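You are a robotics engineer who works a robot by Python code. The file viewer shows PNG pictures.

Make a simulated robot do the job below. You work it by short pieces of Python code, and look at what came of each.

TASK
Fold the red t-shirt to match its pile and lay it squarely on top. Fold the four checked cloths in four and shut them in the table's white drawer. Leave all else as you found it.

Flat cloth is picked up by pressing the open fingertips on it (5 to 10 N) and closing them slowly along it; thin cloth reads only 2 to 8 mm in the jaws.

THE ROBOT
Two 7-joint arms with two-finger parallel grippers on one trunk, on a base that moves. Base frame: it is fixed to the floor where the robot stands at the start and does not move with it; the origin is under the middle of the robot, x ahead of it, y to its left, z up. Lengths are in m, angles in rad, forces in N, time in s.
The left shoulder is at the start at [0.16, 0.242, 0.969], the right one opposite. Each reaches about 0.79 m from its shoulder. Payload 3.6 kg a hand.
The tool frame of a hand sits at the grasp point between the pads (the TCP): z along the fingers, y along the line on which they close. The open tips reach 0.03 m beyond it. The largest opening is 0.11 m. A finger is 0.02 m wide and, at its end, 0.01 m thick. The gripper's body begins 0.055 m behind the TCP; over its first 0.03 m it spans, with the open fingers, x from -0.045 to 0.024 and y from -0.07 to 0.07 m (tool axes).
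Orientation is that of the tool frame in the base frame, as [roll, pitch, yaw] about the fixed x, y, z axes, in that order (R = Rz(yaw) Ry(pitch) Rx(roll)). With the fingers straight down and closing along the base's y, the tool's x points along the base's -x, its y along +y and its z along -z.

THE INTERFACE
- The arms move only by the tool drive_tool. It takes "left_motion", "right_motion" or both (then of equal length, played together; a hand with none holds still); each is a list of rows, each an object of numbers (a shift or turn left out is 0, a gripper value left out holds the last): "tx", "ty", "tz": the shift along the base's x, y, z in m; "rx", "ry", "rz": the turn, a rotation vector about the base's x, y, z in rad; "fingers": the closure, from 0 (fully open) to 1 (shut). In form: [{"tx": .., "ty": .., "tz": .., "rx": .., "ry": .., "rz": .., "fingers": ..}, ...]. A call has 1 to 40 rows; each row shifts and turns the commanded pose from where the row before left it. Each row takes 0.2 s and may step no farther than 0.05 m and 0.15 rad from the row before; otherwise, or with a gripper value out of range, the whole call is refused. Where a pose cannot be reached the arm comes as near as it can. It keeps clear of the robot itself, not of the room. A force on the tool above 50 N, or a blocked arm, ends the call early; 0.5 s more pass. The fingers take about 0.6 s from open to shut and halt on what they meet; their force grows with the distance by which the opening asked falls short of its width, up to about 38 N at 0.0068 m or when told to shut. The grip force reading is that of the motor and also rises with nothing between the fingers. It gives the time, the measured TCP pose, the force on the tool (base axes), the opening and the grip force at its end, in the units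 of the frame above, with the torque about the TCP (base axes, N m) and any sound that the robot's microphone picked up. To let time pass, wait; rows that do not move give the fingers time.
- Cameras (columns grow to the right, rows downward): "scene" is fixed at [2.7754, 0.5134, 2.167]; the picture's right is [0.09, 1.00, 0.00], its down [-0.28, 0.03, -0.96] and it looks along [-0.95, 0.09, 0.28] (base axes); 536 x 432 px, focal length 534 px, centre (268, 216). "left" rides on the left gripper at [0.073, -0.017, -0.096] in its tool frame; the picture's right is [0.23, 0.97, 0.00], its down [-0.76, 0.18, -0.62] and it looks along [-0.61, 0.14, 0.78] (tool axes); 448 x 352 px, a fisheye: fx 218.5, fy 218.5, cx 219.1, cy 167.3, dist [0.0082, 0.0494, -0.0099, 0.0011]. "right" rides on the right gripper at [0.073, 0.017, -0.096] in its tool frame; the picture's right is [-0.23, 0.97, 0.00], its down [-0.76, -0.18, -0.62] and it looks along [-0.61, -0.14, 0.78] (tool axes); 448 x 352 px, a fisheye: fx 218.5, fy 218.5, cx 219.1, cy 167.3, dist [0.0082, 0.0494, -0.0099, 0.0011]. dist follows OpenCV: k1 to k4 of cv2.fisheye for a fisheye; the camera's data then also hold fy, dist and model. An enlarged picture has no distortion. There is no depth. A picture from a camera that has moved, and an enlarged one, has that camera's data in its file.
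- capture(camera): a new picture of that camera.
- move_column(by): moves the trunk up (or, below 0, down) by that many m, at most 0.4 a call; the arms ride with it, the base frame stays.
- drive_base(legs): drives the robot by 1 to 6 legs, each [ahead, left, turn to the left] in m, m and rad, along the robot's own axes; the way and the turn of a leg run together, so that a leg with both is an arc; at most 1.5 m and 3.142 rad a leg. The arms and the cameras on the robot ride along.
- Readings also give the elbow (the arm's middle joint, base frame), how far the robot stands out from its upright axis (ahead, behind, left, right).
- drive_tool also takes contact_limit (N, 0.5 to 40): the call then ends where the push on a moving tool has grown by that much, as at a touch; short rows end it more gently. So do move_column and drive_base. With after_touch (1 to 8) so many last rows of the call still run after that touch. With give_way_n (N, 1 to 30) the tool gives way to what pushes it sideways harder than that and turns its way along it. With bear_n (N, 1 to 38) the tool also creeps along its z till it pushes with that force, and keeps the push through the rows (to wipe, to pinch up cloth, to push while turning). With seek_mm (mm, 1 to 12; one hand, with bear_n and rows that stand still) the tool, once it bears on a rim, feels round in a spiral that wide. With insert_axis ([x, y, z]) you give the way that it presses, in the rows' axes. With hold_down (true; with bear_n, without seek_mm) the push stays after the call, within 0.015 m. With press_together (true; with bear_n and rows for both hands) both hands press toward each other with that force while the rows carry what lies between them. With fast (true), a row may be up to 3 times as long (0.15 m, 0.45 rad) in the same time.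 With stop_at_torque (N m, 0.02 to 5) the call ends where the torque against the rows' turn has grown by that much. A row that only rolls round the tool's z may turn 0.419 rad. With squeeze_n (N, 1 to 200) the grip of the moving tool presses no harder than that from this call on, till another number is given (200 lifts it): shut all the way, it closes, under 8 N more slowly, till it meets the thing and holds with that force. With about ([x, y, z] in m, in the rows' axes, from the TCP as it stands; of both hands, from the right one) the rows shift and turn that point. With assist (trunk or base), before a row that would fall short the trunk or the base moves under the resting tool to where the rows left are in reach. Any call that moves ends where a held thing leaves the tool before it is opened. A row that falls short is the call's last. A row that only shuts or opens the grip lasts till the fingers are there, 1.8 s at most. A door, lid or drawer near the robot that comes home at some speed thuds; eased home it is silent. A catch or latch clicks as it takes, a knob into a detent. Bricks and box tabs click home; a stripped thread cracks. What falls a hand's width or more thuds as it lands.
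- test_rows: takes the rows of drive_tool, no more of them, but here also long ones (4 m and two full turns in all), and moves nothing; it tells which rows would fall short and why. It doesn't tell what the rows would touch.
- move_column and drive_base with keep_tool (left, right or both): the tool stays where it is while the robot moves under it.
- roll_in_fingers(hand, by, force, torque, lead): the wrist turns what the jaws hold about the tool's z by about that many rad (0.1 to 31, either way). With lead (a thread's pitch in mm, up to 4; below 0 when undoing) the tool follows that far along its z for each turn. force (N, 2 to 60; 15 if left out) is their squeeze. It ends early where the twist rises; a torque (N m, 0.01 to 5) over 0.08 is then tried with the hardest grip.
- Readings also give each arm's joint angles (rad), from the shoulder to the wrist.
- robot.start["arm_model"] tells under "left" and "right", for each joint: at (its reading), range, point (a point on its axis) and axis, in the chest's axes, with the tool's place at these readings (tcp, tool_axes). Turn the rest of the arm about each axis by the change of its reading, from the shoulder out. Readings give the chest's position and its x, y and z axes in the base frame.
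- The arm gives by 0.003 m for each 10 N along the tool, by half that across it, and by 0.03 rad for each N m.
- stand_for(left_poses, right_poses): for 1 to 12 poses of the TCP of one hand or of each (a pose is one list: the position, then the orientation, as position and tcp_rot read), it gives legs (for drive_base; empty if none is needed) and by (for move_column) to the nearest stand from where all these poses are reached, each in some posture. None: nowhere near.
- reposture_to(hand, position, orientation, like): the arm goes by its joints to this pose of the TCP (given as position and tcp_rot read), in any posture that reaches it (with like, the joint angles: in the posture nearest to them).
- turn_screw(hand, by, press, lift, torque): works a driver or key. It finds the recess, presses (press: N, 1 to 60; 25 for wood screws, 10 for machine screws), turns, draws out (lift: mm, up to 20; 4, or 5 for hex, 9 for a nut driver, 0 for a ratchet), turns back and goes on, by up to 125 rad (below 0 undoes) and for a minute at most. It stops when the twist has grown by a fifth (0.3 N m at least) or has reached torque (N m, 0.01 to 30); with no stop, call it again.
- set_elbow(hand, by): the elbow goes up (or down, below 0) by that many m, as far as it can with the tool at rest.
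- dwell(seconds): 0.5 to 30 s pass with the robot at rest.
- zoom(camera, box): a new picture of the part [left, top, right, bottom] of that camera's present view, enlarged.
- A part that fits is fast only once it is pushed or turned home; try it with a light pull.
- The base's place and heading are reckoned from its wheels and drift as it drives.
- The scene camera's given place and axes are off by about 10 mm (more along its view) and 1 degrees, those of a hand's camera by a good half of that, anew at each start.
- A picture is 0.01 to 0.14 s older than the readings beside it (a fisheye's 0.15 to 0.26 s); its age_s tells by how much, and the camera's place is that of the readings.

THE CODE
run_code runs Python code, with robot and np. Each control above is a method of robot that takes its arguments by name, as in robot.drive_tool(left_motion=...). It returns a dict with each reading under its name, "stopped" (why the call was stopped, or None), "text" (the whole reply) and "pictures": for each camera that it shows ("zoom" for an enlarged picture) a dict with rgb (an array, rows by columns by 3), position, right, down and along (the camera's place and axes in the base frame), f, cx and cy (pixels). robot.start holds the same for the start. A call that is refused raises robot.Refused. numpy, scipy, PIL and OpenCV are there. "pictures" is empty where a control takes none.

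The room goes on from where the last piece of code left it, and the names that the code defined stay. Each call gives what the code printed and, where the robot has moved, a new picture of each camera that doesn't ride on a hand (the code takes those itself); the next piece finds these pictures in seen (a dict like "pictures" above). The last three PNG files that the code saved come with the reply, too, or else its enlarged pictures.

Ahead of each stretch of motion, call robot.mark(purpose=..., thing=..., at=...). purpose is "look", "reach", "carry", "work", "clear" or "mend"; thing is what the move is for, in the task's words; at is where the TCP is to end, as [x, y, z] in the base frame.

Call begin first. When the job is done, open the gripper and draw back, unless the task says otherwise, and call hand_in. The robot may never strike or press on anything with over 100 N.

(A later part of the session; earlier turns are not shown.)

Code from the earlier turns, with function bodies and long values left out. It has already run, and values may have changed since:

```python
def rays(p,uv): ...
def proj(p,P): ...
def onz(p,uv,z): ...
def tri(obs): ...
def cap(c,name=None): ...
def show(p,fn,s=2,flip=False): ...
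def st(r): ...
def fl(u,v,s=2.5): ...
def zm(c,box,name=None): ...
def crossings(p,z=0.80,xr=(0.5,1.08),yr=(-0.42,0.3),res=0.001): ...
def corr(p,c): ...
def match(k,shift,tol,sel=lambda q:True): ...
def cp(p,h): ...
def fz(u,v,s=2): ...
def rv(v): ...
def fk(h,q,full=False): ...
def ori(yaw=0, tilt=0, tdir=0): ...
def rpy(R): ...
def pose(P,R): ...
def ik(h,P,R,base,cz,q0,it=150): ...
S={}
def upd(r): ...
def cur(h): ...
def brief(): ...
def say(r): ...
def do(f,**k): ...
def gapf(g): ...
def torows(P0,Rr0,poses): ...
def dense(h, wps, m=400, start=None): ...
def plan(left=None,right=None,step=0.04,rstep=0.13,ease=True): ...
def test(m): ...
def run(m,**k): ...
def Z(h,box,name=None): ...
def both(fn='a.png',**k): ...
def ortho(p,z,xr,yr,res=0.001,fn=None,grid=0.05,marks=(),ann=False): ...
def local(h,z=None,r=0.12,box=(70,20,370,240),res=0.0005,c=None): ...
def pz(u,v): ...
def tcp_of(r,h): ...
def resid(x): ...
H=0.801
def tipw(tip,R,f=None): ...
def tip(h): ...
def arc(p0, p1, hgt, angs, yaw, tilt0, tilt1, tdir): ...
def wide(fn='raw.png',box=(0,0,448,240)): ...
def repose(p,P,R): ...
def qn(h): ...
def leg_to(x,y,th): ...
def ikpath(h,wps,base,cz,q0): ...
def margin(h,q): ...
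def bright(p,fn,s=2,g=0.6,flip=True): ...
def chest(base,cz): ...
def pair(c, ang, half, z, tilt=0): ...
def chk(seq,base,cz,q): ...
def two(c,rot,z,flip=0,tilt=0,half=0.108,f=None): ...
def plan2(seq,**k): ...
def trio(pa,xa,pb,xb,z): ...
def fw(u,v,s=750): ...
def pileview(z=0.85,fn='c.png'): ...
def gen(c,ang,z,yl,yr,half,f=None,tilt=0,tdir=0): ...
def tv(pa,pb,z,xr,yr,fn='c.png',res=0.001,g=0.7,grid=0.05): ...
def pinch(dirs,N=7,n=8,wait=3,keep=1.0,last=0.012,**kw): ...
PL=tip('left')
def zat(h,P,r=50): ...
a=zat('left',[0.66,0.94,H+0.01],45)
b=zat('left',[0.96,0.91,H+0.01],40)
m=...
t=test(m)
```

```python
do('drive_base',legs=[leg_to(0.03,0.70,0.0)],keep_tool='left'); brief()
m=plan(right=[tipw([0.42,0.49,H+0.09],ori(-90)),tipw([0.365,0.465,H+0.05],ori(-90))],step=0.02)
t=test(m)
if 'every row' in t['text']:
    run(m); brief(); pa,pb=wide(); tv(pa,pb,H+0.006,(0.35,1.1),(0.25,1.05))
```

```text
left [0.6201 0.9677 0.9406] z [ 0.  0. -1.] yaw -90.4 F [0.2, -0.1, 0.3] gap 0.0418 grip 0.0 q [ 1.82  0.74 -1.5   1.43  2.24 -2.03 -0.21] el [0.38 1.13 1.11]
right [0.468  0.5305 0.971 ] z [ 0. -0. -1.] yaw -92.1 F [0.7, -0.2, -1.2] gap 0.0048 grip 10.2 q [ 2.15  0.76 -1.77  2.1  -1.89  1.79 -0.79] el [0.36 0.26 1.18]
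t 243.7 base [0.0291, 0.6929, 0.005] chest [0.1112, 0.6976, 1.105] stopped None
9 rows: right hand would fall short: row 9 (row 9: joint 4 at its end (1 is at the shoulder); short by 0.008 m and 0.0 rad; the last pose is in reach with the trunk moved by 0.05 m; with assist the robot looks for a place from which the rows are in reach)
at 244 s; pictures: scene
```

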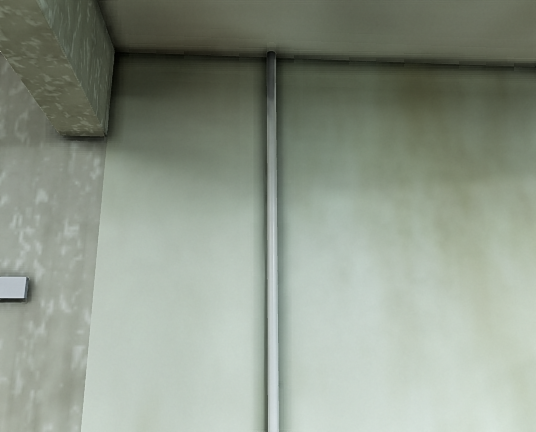

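```python
m=plan(right=[tipw([0.42,0.49,H+0.09],ori(-90,5,180)),tipw([0.365,0.465,H+0.05],ori(-90,12,180))],step=0.02)
t=test(m)
if 'every row' in t['text']:
    run(m); brief(); pa,pb=wide(); tv(pa,pb,H+0.006,(0.35,1.1),(0.25,1.05))
```

```text
9 rows: every row is in reach
right joints allow a turn about the tool's z of: [4.363, -2.269]
left [0.6203 0.9678 0.9404] z [ 0.  0. -1.] yaw -90.4 F [0.4, 0.0, 0.2] gap 0.0418 grip 0.1 q [ 1.82  0.74 -1.5   1.43  2.24 -2.03 -0.21] el [0.38 1.13 1.11]
right [0.3711 0.4644 0.8799] z [-0.21 -0.   -0.98] yaw -90.0 F [0.8, -0.2, -0.6] gap 0.0048 grip 10.4 q [ 1.99  1.05 -1.92  2.37 -1.96  1.72 -0.82] el [0.31 0.2  1.12]
t 246.1 base [0.0292, 0.6929, 0.005] chest [0.1115, 0.6977, 1.1049] stopped None
at 246 s; pictures: scene, raw.png, c.png
```

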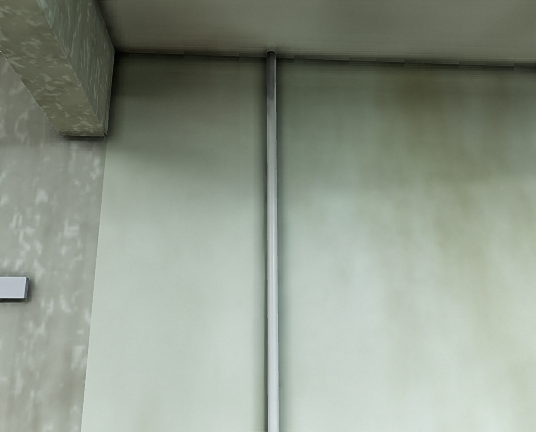

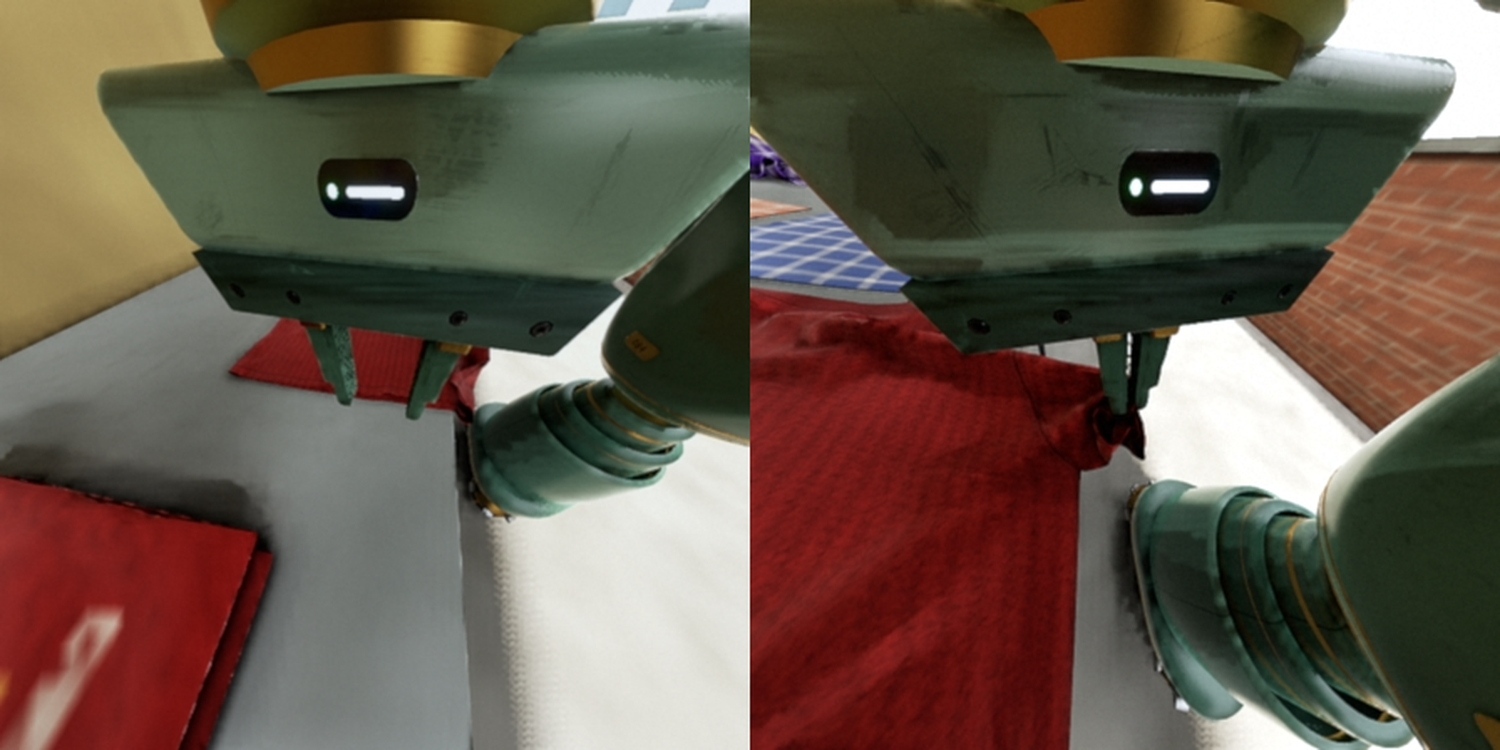

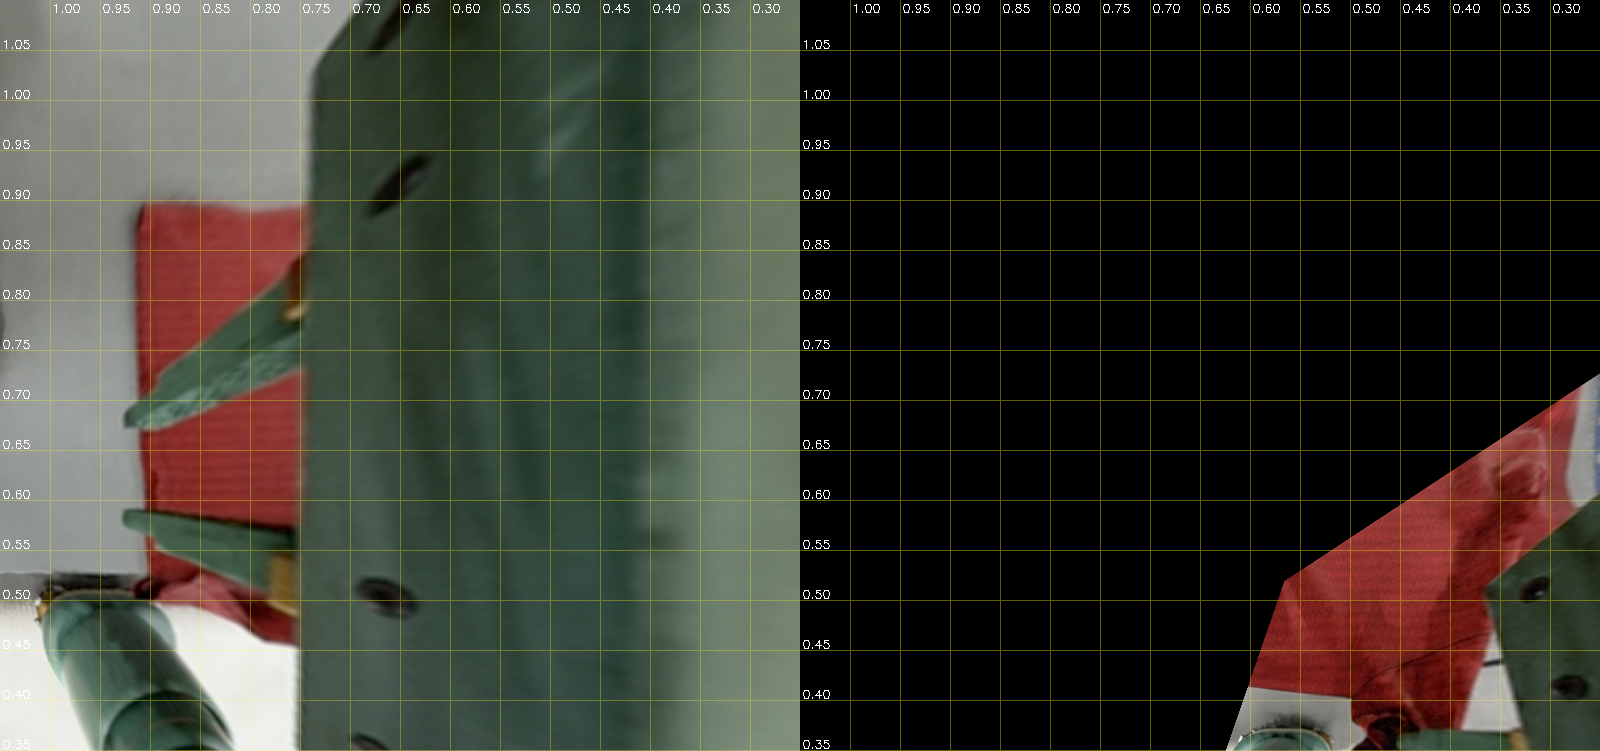

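```python
robot.mark(purpose='mend',thing='red t-shirt: draw it back onto the table',at=[0.82,0.68,0.835])
do('drive_base',legs=[leg_to(0.11,0.70,-0.4)],keep_tool='right'); brief()
m=plan(left=[tipw([0.80,0.70,H+0.16],ori(-90),gapf(0.042))])
t=test(m)
if 'every row' in t['text']:
    run(m); brief(); pa=Z('left',(10,0,440,230)); tv(pa,None,H+0.006,(0.45,1.1),(0.25,0.95),res=0.0008); bright(pa,'a.png',g=0.7)
```

```text
left [0.759  0.7044 0.9404] z [ 0. -0. -1.] yaw -115.0 F [0.4, -0.1, 0.2] gap 0.0418 grip 0.1 q [ 1.82  0.74 -1.5   1.43  2.24 -2.03 -0.21] el [0.61 0.95 1.11]
right [0.3653 0.4586 0.8803] z [-0.21  0.   -0.98] yaw -91.5 F [0.5, -0.1, -1.1] gap 0.0048 grip 10.2 q [ 1.94  0.56 -1.84  2.28 -1.92  1.69 -0.82] el [0.3  0.2  1.13]
t 250.2 base [0.1088, 0.7071, -0.426] chest [0.1839, 0.6701, 1.1051] stopped None
5 rows: every row is in reach
left joints allow a turn about the tool's z of: [3.491, -3.316]
left [0.8    0.6998 0.9908] z [-0.  0. -1.] yaw -90.1 F [0.1, 0.0, 0.1] gap 0.0418 grip 0.0 q [ 1.95  0.62 -1.57  1.13  2.37 -2.1   0.1 ] el [0.61 0.92 1.14]
right [0.3654 0.4586 0.8803] z [-0.21  0.   -0.98] yaw -91.5 F [0.7, -0.1, -1.2] gap 0.0048 grip 10.3 q [ 1.94  0.56 -1.84  2.28 -1.92  1.69 -0.82] el [0.3  0.2  1.13]
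t 251.6 base [0.1088, 0.7071, -0.426] chest [0.1839, 0.6701, 1.1051] stopped None
at 252 s; pictures: scene, c.png, a.png
```

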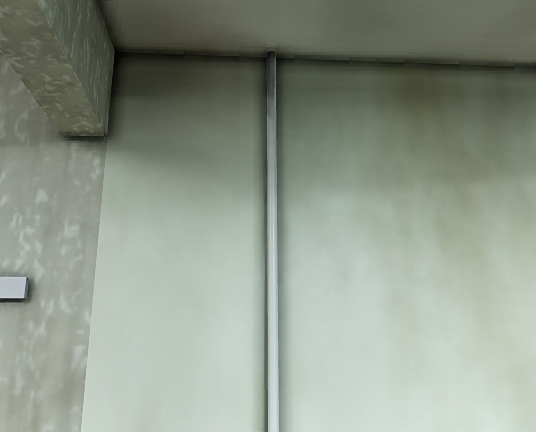

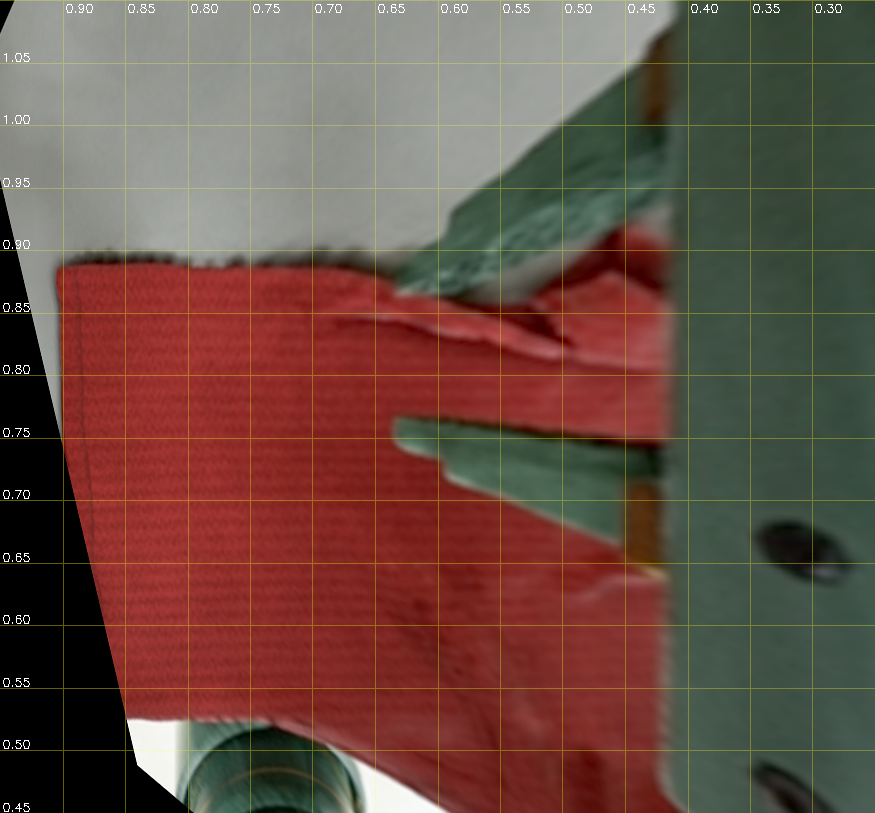

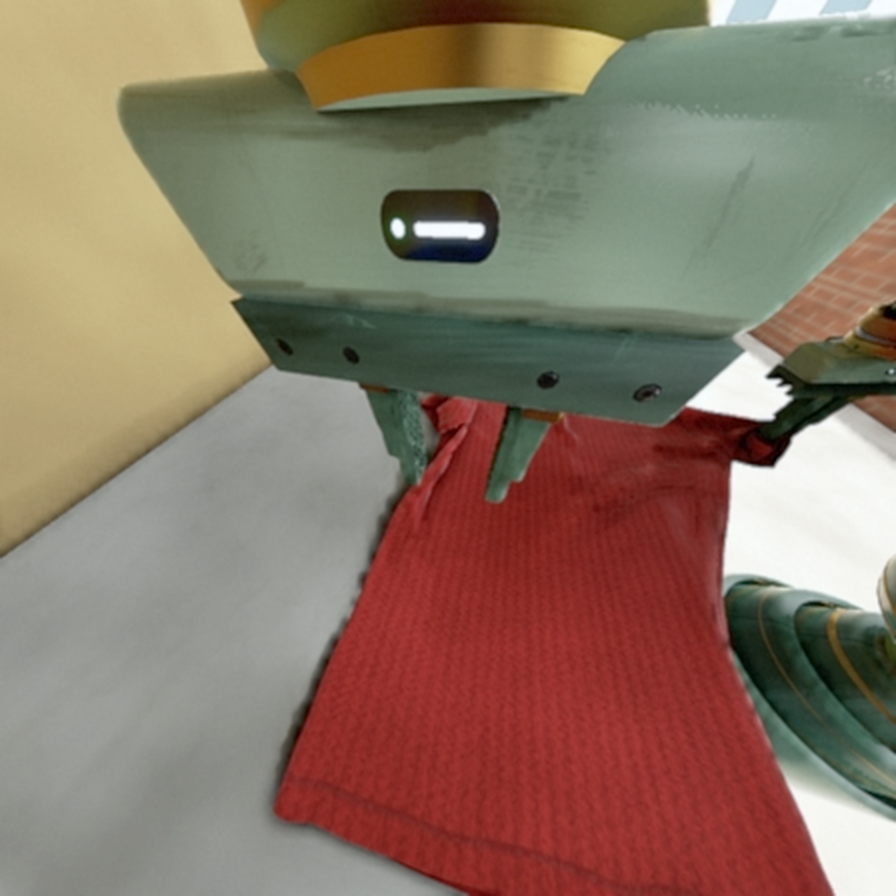

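```python
brief()
pa,pb=wide()
```

```text
left [0.8    0.6998 0.9908] z [-0.  0. -1.] yaw -90.1 F [0.1, 0.0, 0.1] gap 0.0418 grip 0.0 q [ 1.95  0.62 -1.57  1.13  2.37 -2.1   0.1 ] el [0.61 0.92 1.14]
right [0.3654 0.4586 0.8803] z [-0.21  0.   -0.98] yaw -91.5 F [0.7, -0.1, -1.2] gap 0.0048 grip 10.3 q [ 1.94  0.56 -1.84  2.28 -1.92  1.69 -0.82] el [0.3  0.2  1.13]
t 251.6 base [0.1088, 0.7071, -0.426] chest [0.1839, 0.6701, 1.1051] stopped None
at 252 s; pictures: raw.png
```

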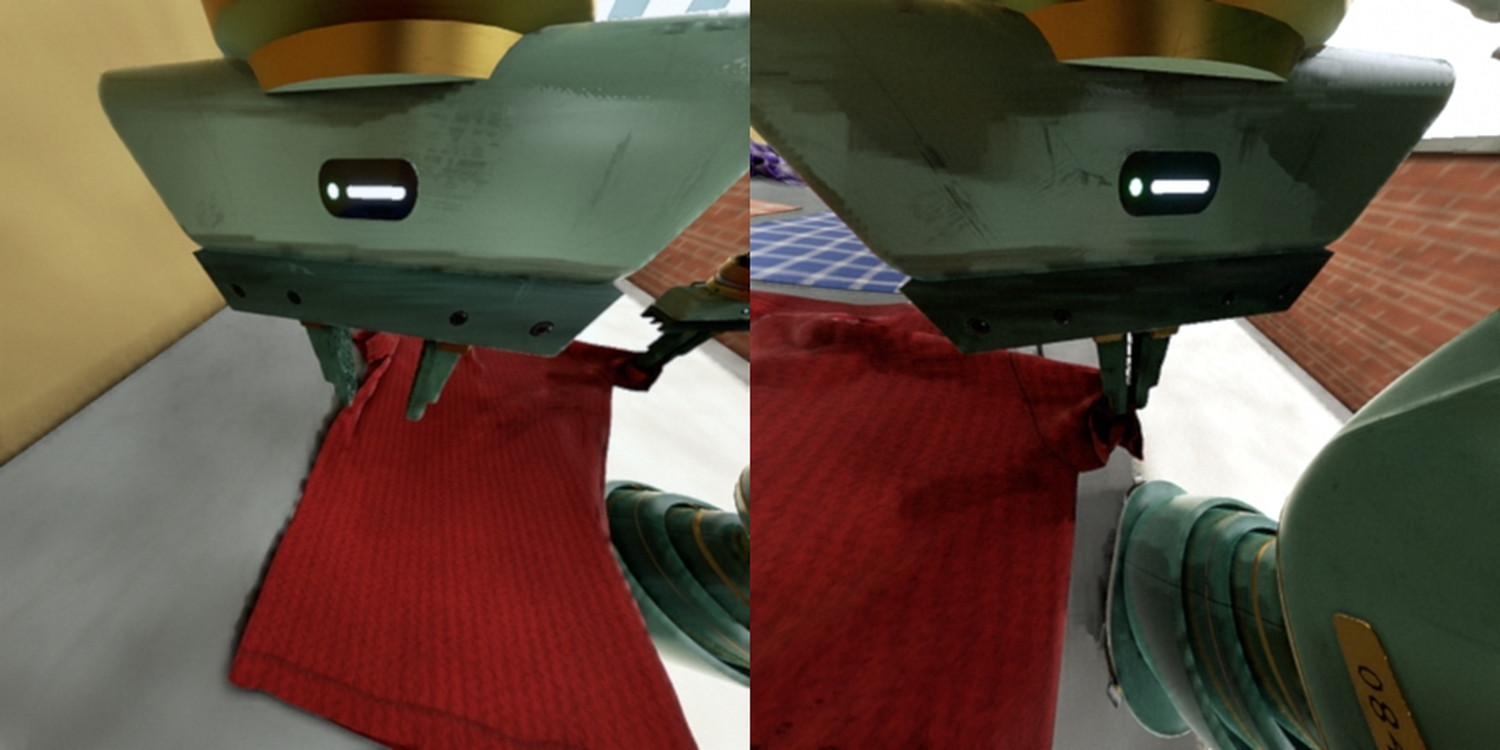

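```python
p1=cp(cap('left'),'left'); p2=cp(cap('right'),'right')
tv(p1,p2,H+0.005,(0.35,1.1),(0.15,1.05),'c.png',res=0.0012)
```

```text
at 252 s; pictures: c.png
```

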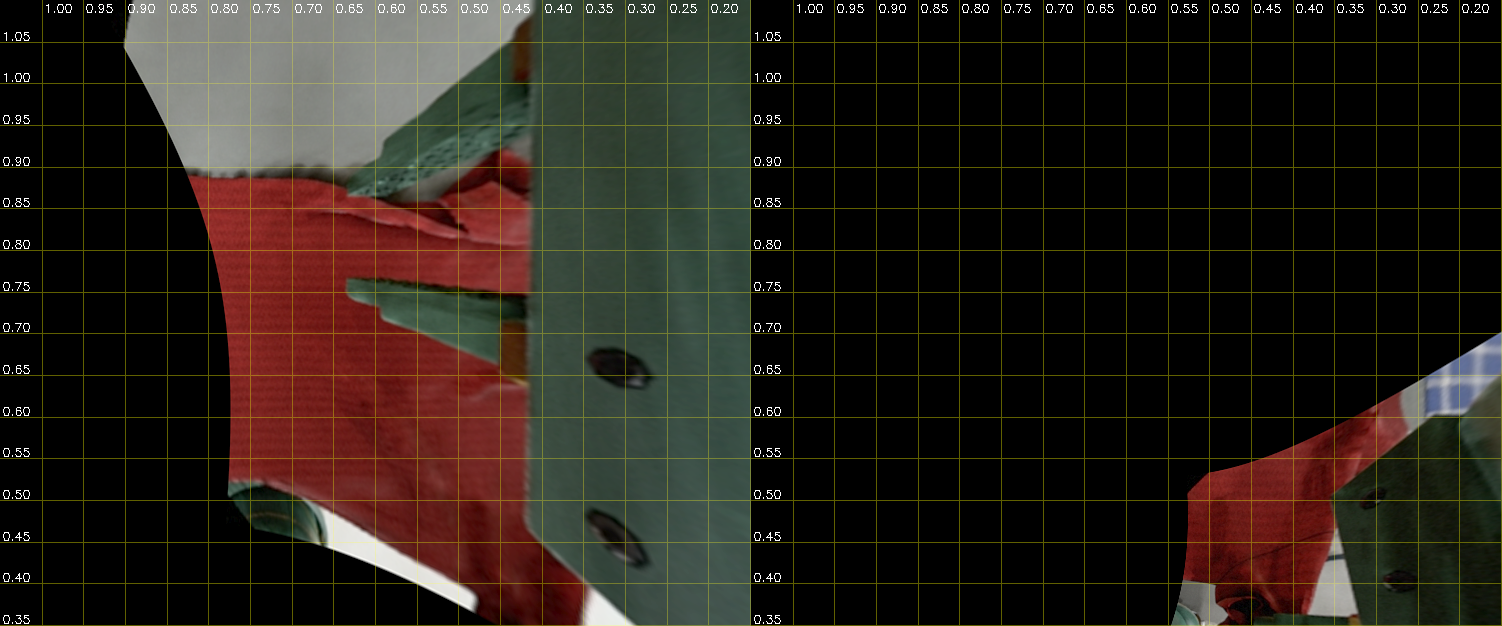

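```python
tv(pa,pb,H+0.005,(0.35,1.1),(0.15,1.05),'c.png',res=0.0012)
```

```text
at 252 s; pictures: c.png
```

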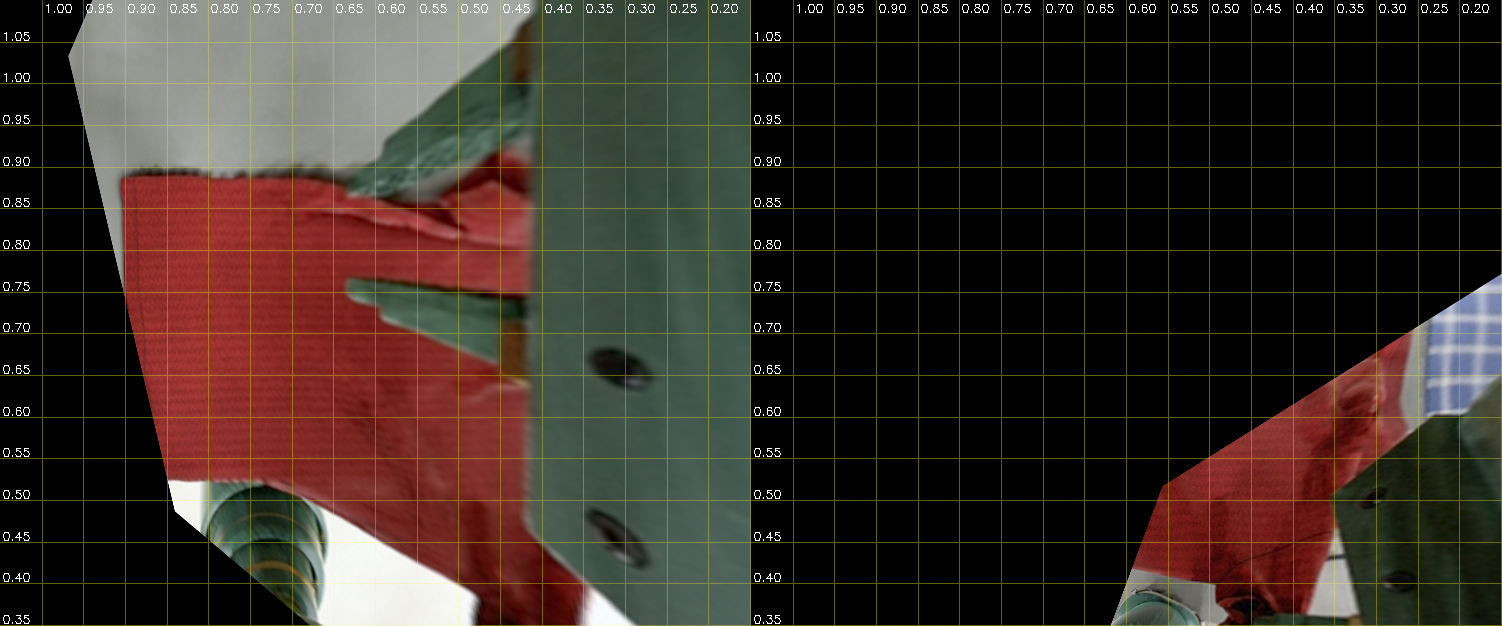

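```python
robot.mark(purpose='reach',thing='red t-shirt, far edge',at=[0.845,0.705,0.84])
m=plan(left=[tipw([0.835,0.704,0.87],ori(-90),gapf(0.04)),tipw([0.845,0.705,H+0.008],ori(-90),gapf(0.04))])
t=test(m)
if 'every row' in t['text']:
    run(m)
    pinch({'left':None},N=6)
    brief()
    both('a.png',z=H+0.005,r=0.12)
```

```text
5 rows: every row is in reach
left joints allow a turn about the tool's z of: [2.793, -3.491]
left joints allow a turn about the tool's z of: [2.618, -3.491]
left [0.8442 0.705  0.835 ] z [ 0.  0. -1.] yaw -90.1 F [-1.4, 0.0, 5.6] gap 0.0042 grip 7.4 q [ 1.64  0.48 -1.48  0.79  2.01 -1.78 -0.29] el [0.61 0.87 1.06]
right [0.3648 0.4586 0.8805] z [-0.21  0.   -0.98] yaw -91.5 F [0.7, -0.2, -1.3] gap 0.0048 grip 9.8 q [ 1.94  0.56 -1.84  2.28 -1.92  1.69 -0.82] el [0.3  0.2  1.13]
t 260.8 base [0.1088, 0.7071, -0.426] chest [0.1833, 0.67, 1.1052] stopped None
at 261 s; pictures: scene, a.png, raw.png
```

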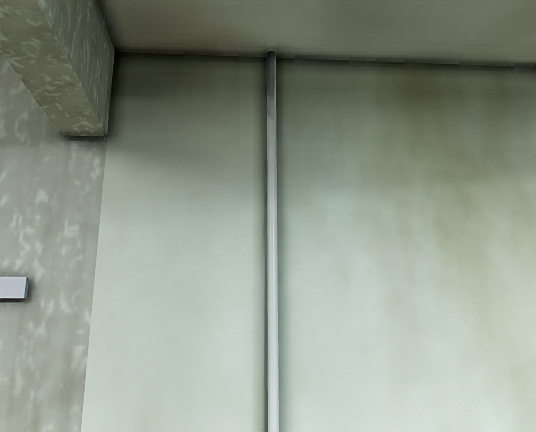

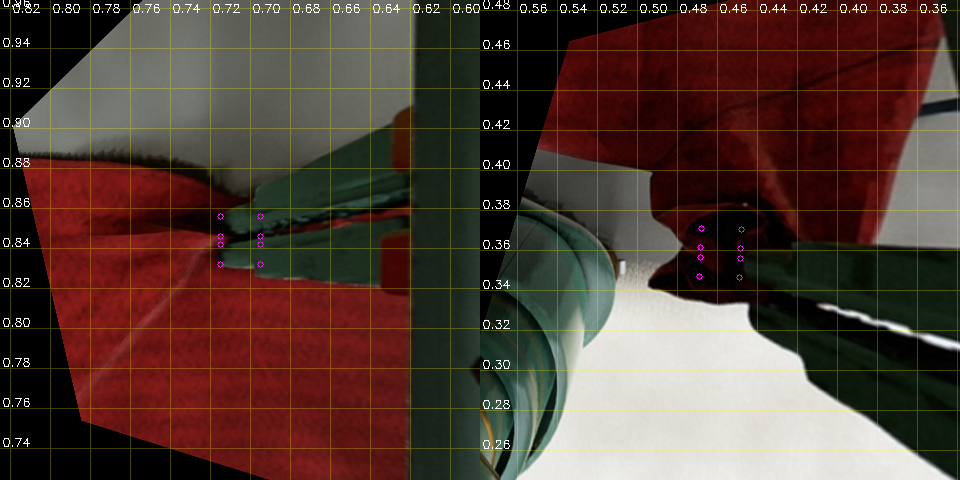

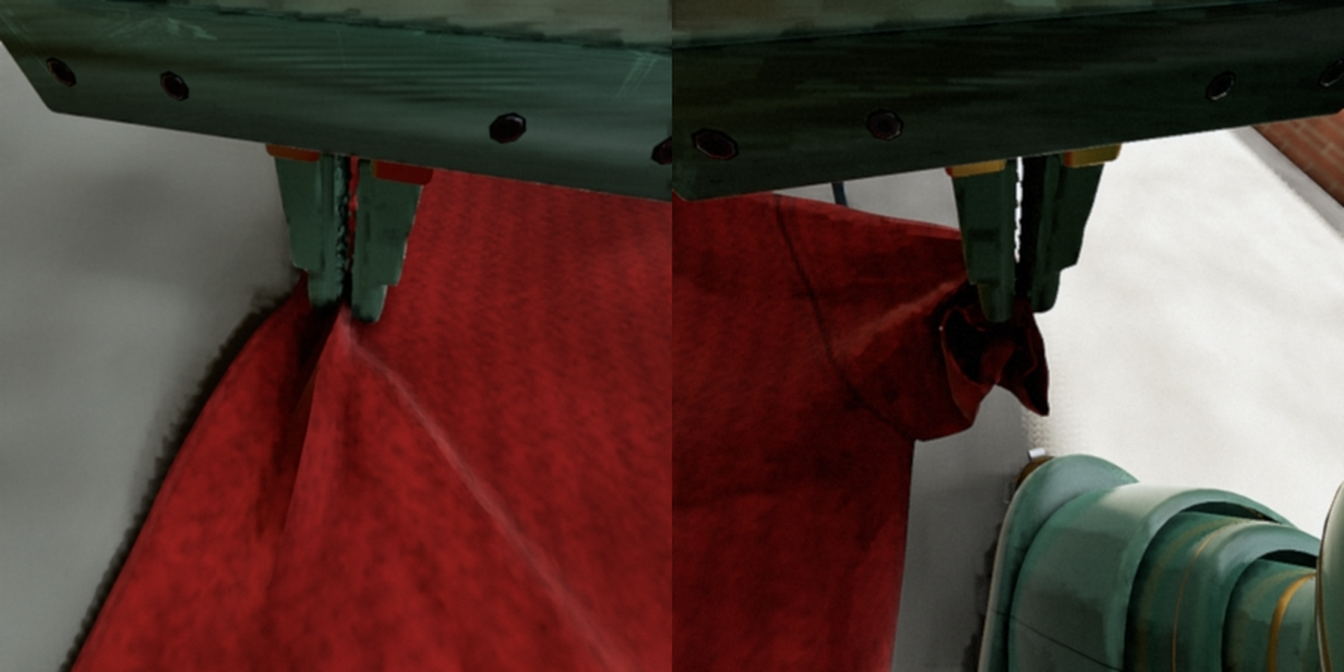

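```python
robot.mark(purpose='mend',thing='red t-shirt: draw it back onto the table',at=[1.04,0.735,0.85])
do('drive_tool',left_motion=[{'tz':0.012,'tx':0.005}],right_motion=[{'tx':0.005,'tz':-0.005}])
do('drive_base',legs=[leg_to(0.1088+0.12,0.7071+0.02,-0.426)])
brief()
pa,pb=wide()
tv(pa,pb,H+0.005,(0.4,1.15),(0.15,1.05),'c.png',res=0.0012)
```

```text
left joints allow a turn about the tool's z of: [2.618, -3.491] | right joints allow a turn about the tool's z of: [4.363, -2.094]
left [0.9688 0.7254 0.8434] z [ 0.  0. -1.] yaw -90.2 F [-0.2, -0.4, 0.2] gap 0.0038 grip 6.7 q [ 1.66  0.47 -1.48  0.74  2.02 -1.8  -0.31] el [0.73 0.89 1.06]
right [0.4896 0.4792 0.8753] z [-0.21  0.   -0.98] yaw -91.6 F [0.4, -0.4, -0.6] gap 0.0048 grip 10.1 q [ 1.93  0.55 -1.85  2.26 -1.92  1.68 -0.83] el [0.42 0.22 1.13]
t 263.9 base [0.2258, 0.7256, -0.425] chest [0.3031, 0.691, 1.105] stopped None
at 264 s; pictures: scene, raw.png, c.png
```

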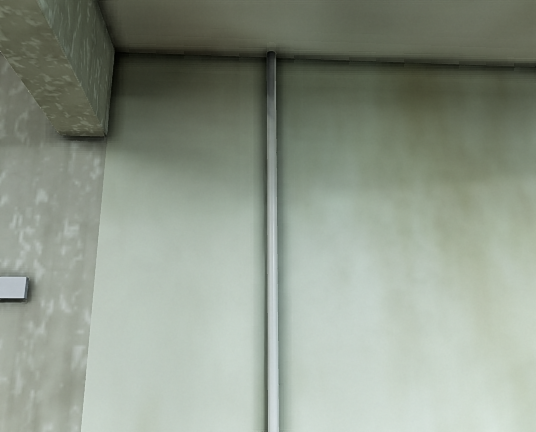

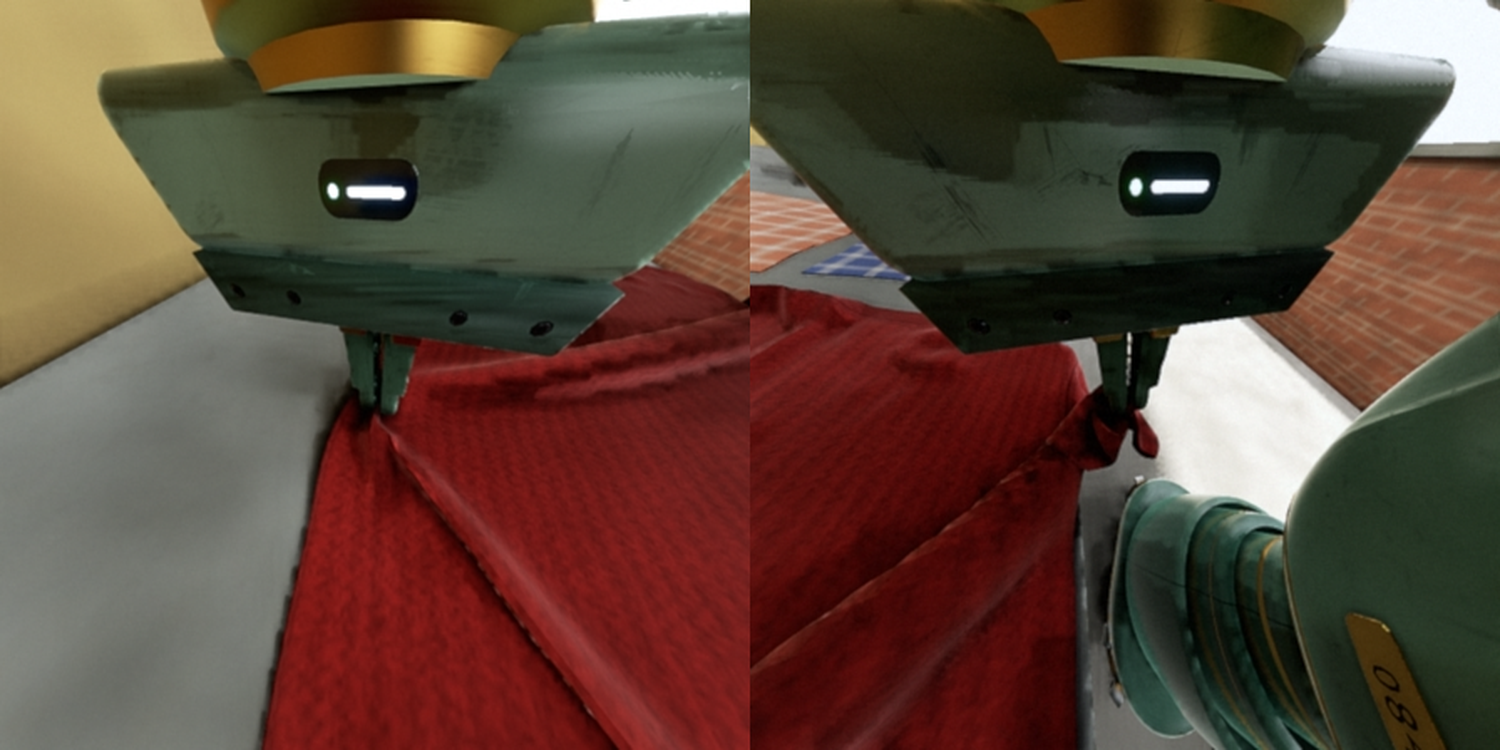

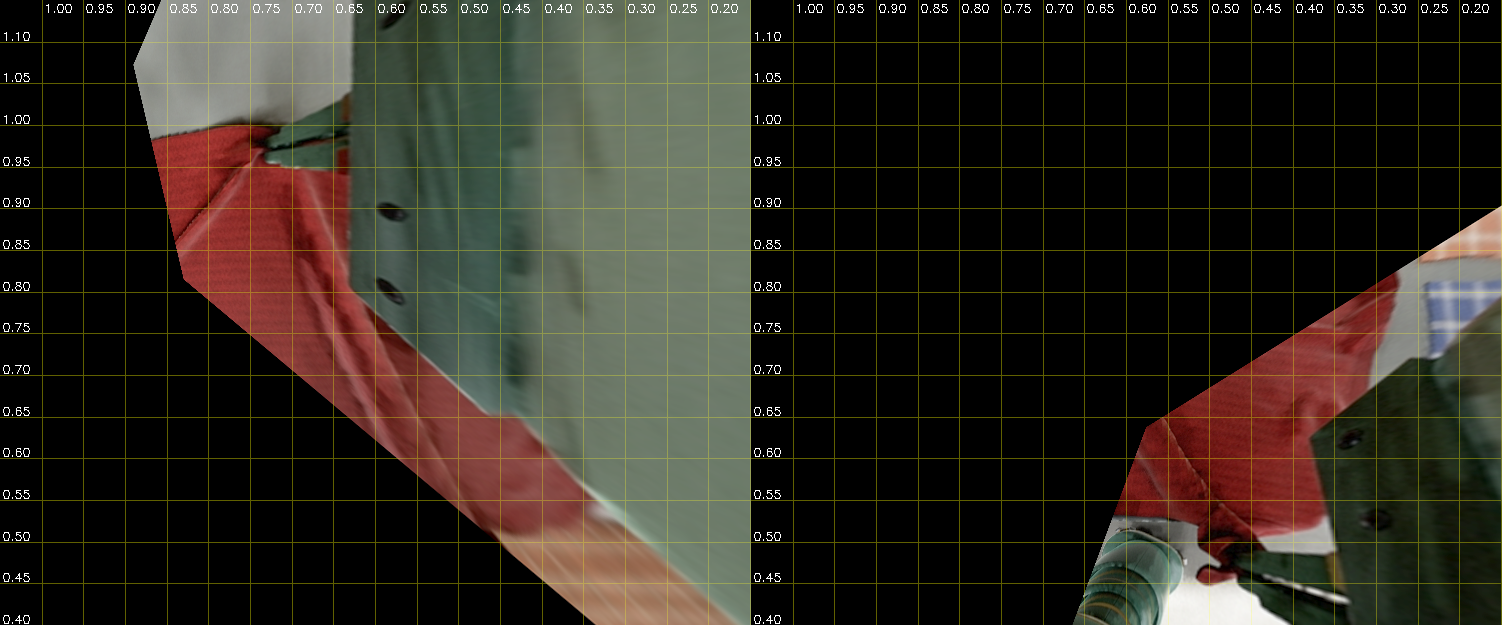

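```python
do('drive_base',legs=[leg_to(0.315,0.74,-0.426)])
brief()
pa,pb=wide()
tv(pa,pb,H+0.005,(0.4,1.15),(0.15,1.05),'c.png',res=0.0012)
```

```text
left [1.0559 0.7373 0.8441] z [ 0.  0. -1.] yaw -90.3 F [-0.3, -0.1, 0.2] gap 0.0038 grip 7.1 q [ 1.66  0.47 -1.48  0.74  2.02 -1.8  -0.31] el [0.82 0.9  1.06]
right [0.5765 0.4922 0.8754] z [-0.21  0.   -0.98] yaw -91.6 F [0.1, -0.1, -1.0] gap 0.0048 grip 10.7 q [ 1.93  0.55 -1.85  2.26 -1.92  1.68 -0.83] el [0.5  0.23 1.13]
t 265.9 base [0.3135, 0.7393, -0.424] chest [0.3903, 0.7041, 1.1052] stopped None
at 266 s; pictures: scene, raw.png, c.png
```

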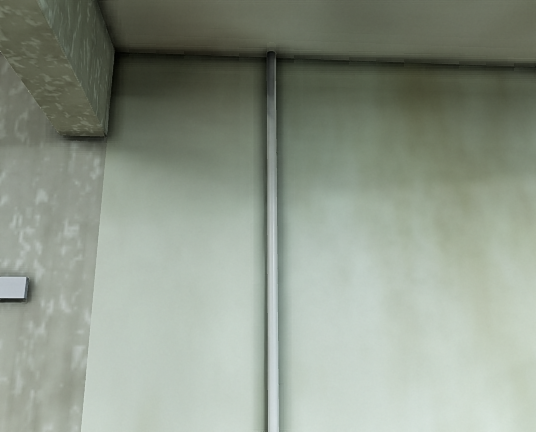

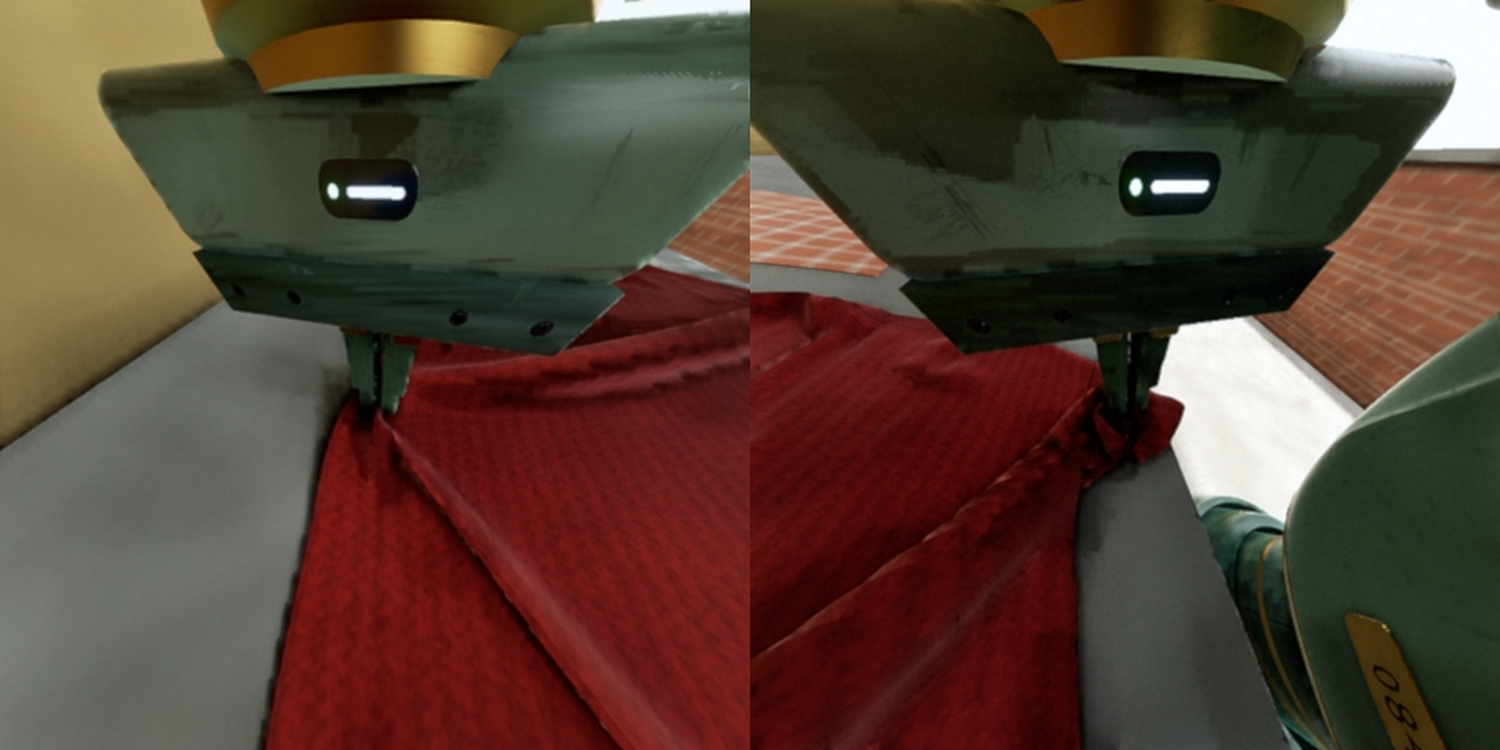

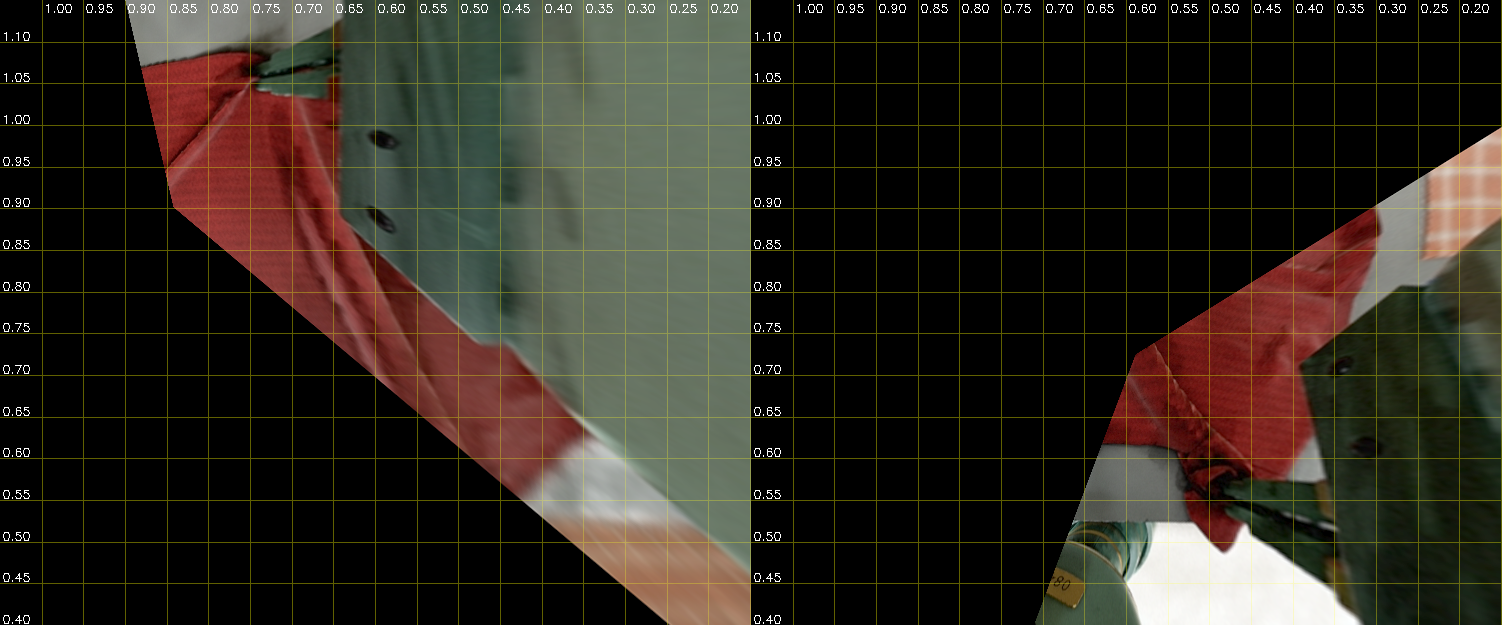

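```python
robot.mark(purpose='reach',thing='red t-shirt, near hem corner',at=[0.62,0.92,0.84])
P,R=cur('left')
m=plan(left=[(P+[0,0,0.003],R,gapf(0.04)),(P+[-0.01,0.005,0.05],R,gapf(0.04)),([0.88,0.86,1.02],ori(-90),gapf(0.04))])
t=test(m)
if 'every row' in t['text']:
    run(m)
    pa1,pb1=wide('raw1.png')
    do('drive_base',legs=[leg_to(0.11,0.74,-0.25)],keep_tool='right')
    brief()
    pa,pb=wide()
    tv(pa1,pa,H+0.005,(0.4,1.15),(0.25,1.1),'c.png',res=0.0012)
```

```text
10 rows: every row is in reach
left joints allow a turn about the tool's z of: [3.84, -2.967]
left [0.6528 0.9624 1.0193] z [-0. -0. -1.] yaw -79.4 F [0.1, 0.1, 0.2] gap 0.0398 grip 0.1 q [ 2.08  1.18 -1.55  1.92  2.58 -2.25  0.43] el [0.48 1.18 1.14]
right [0.586  0.4966 0.8753] z [-0.21  0.   -0.98] yaw -91.1 F [-0.2, -0.6, -0.6] gap 0.0048 grip 10.0 q [ 1.94  0.44 -1.9   1.56 -1.82  1.74 -1.27] el [0.42 0.31 1.13]
t 273.3 base [0.1175, 0.742, -0.247] chest [0.1996, 0.72, 1.1051] stopped None
at 273 s; pictures: scene, raw1.png, raw.png, c.png
```

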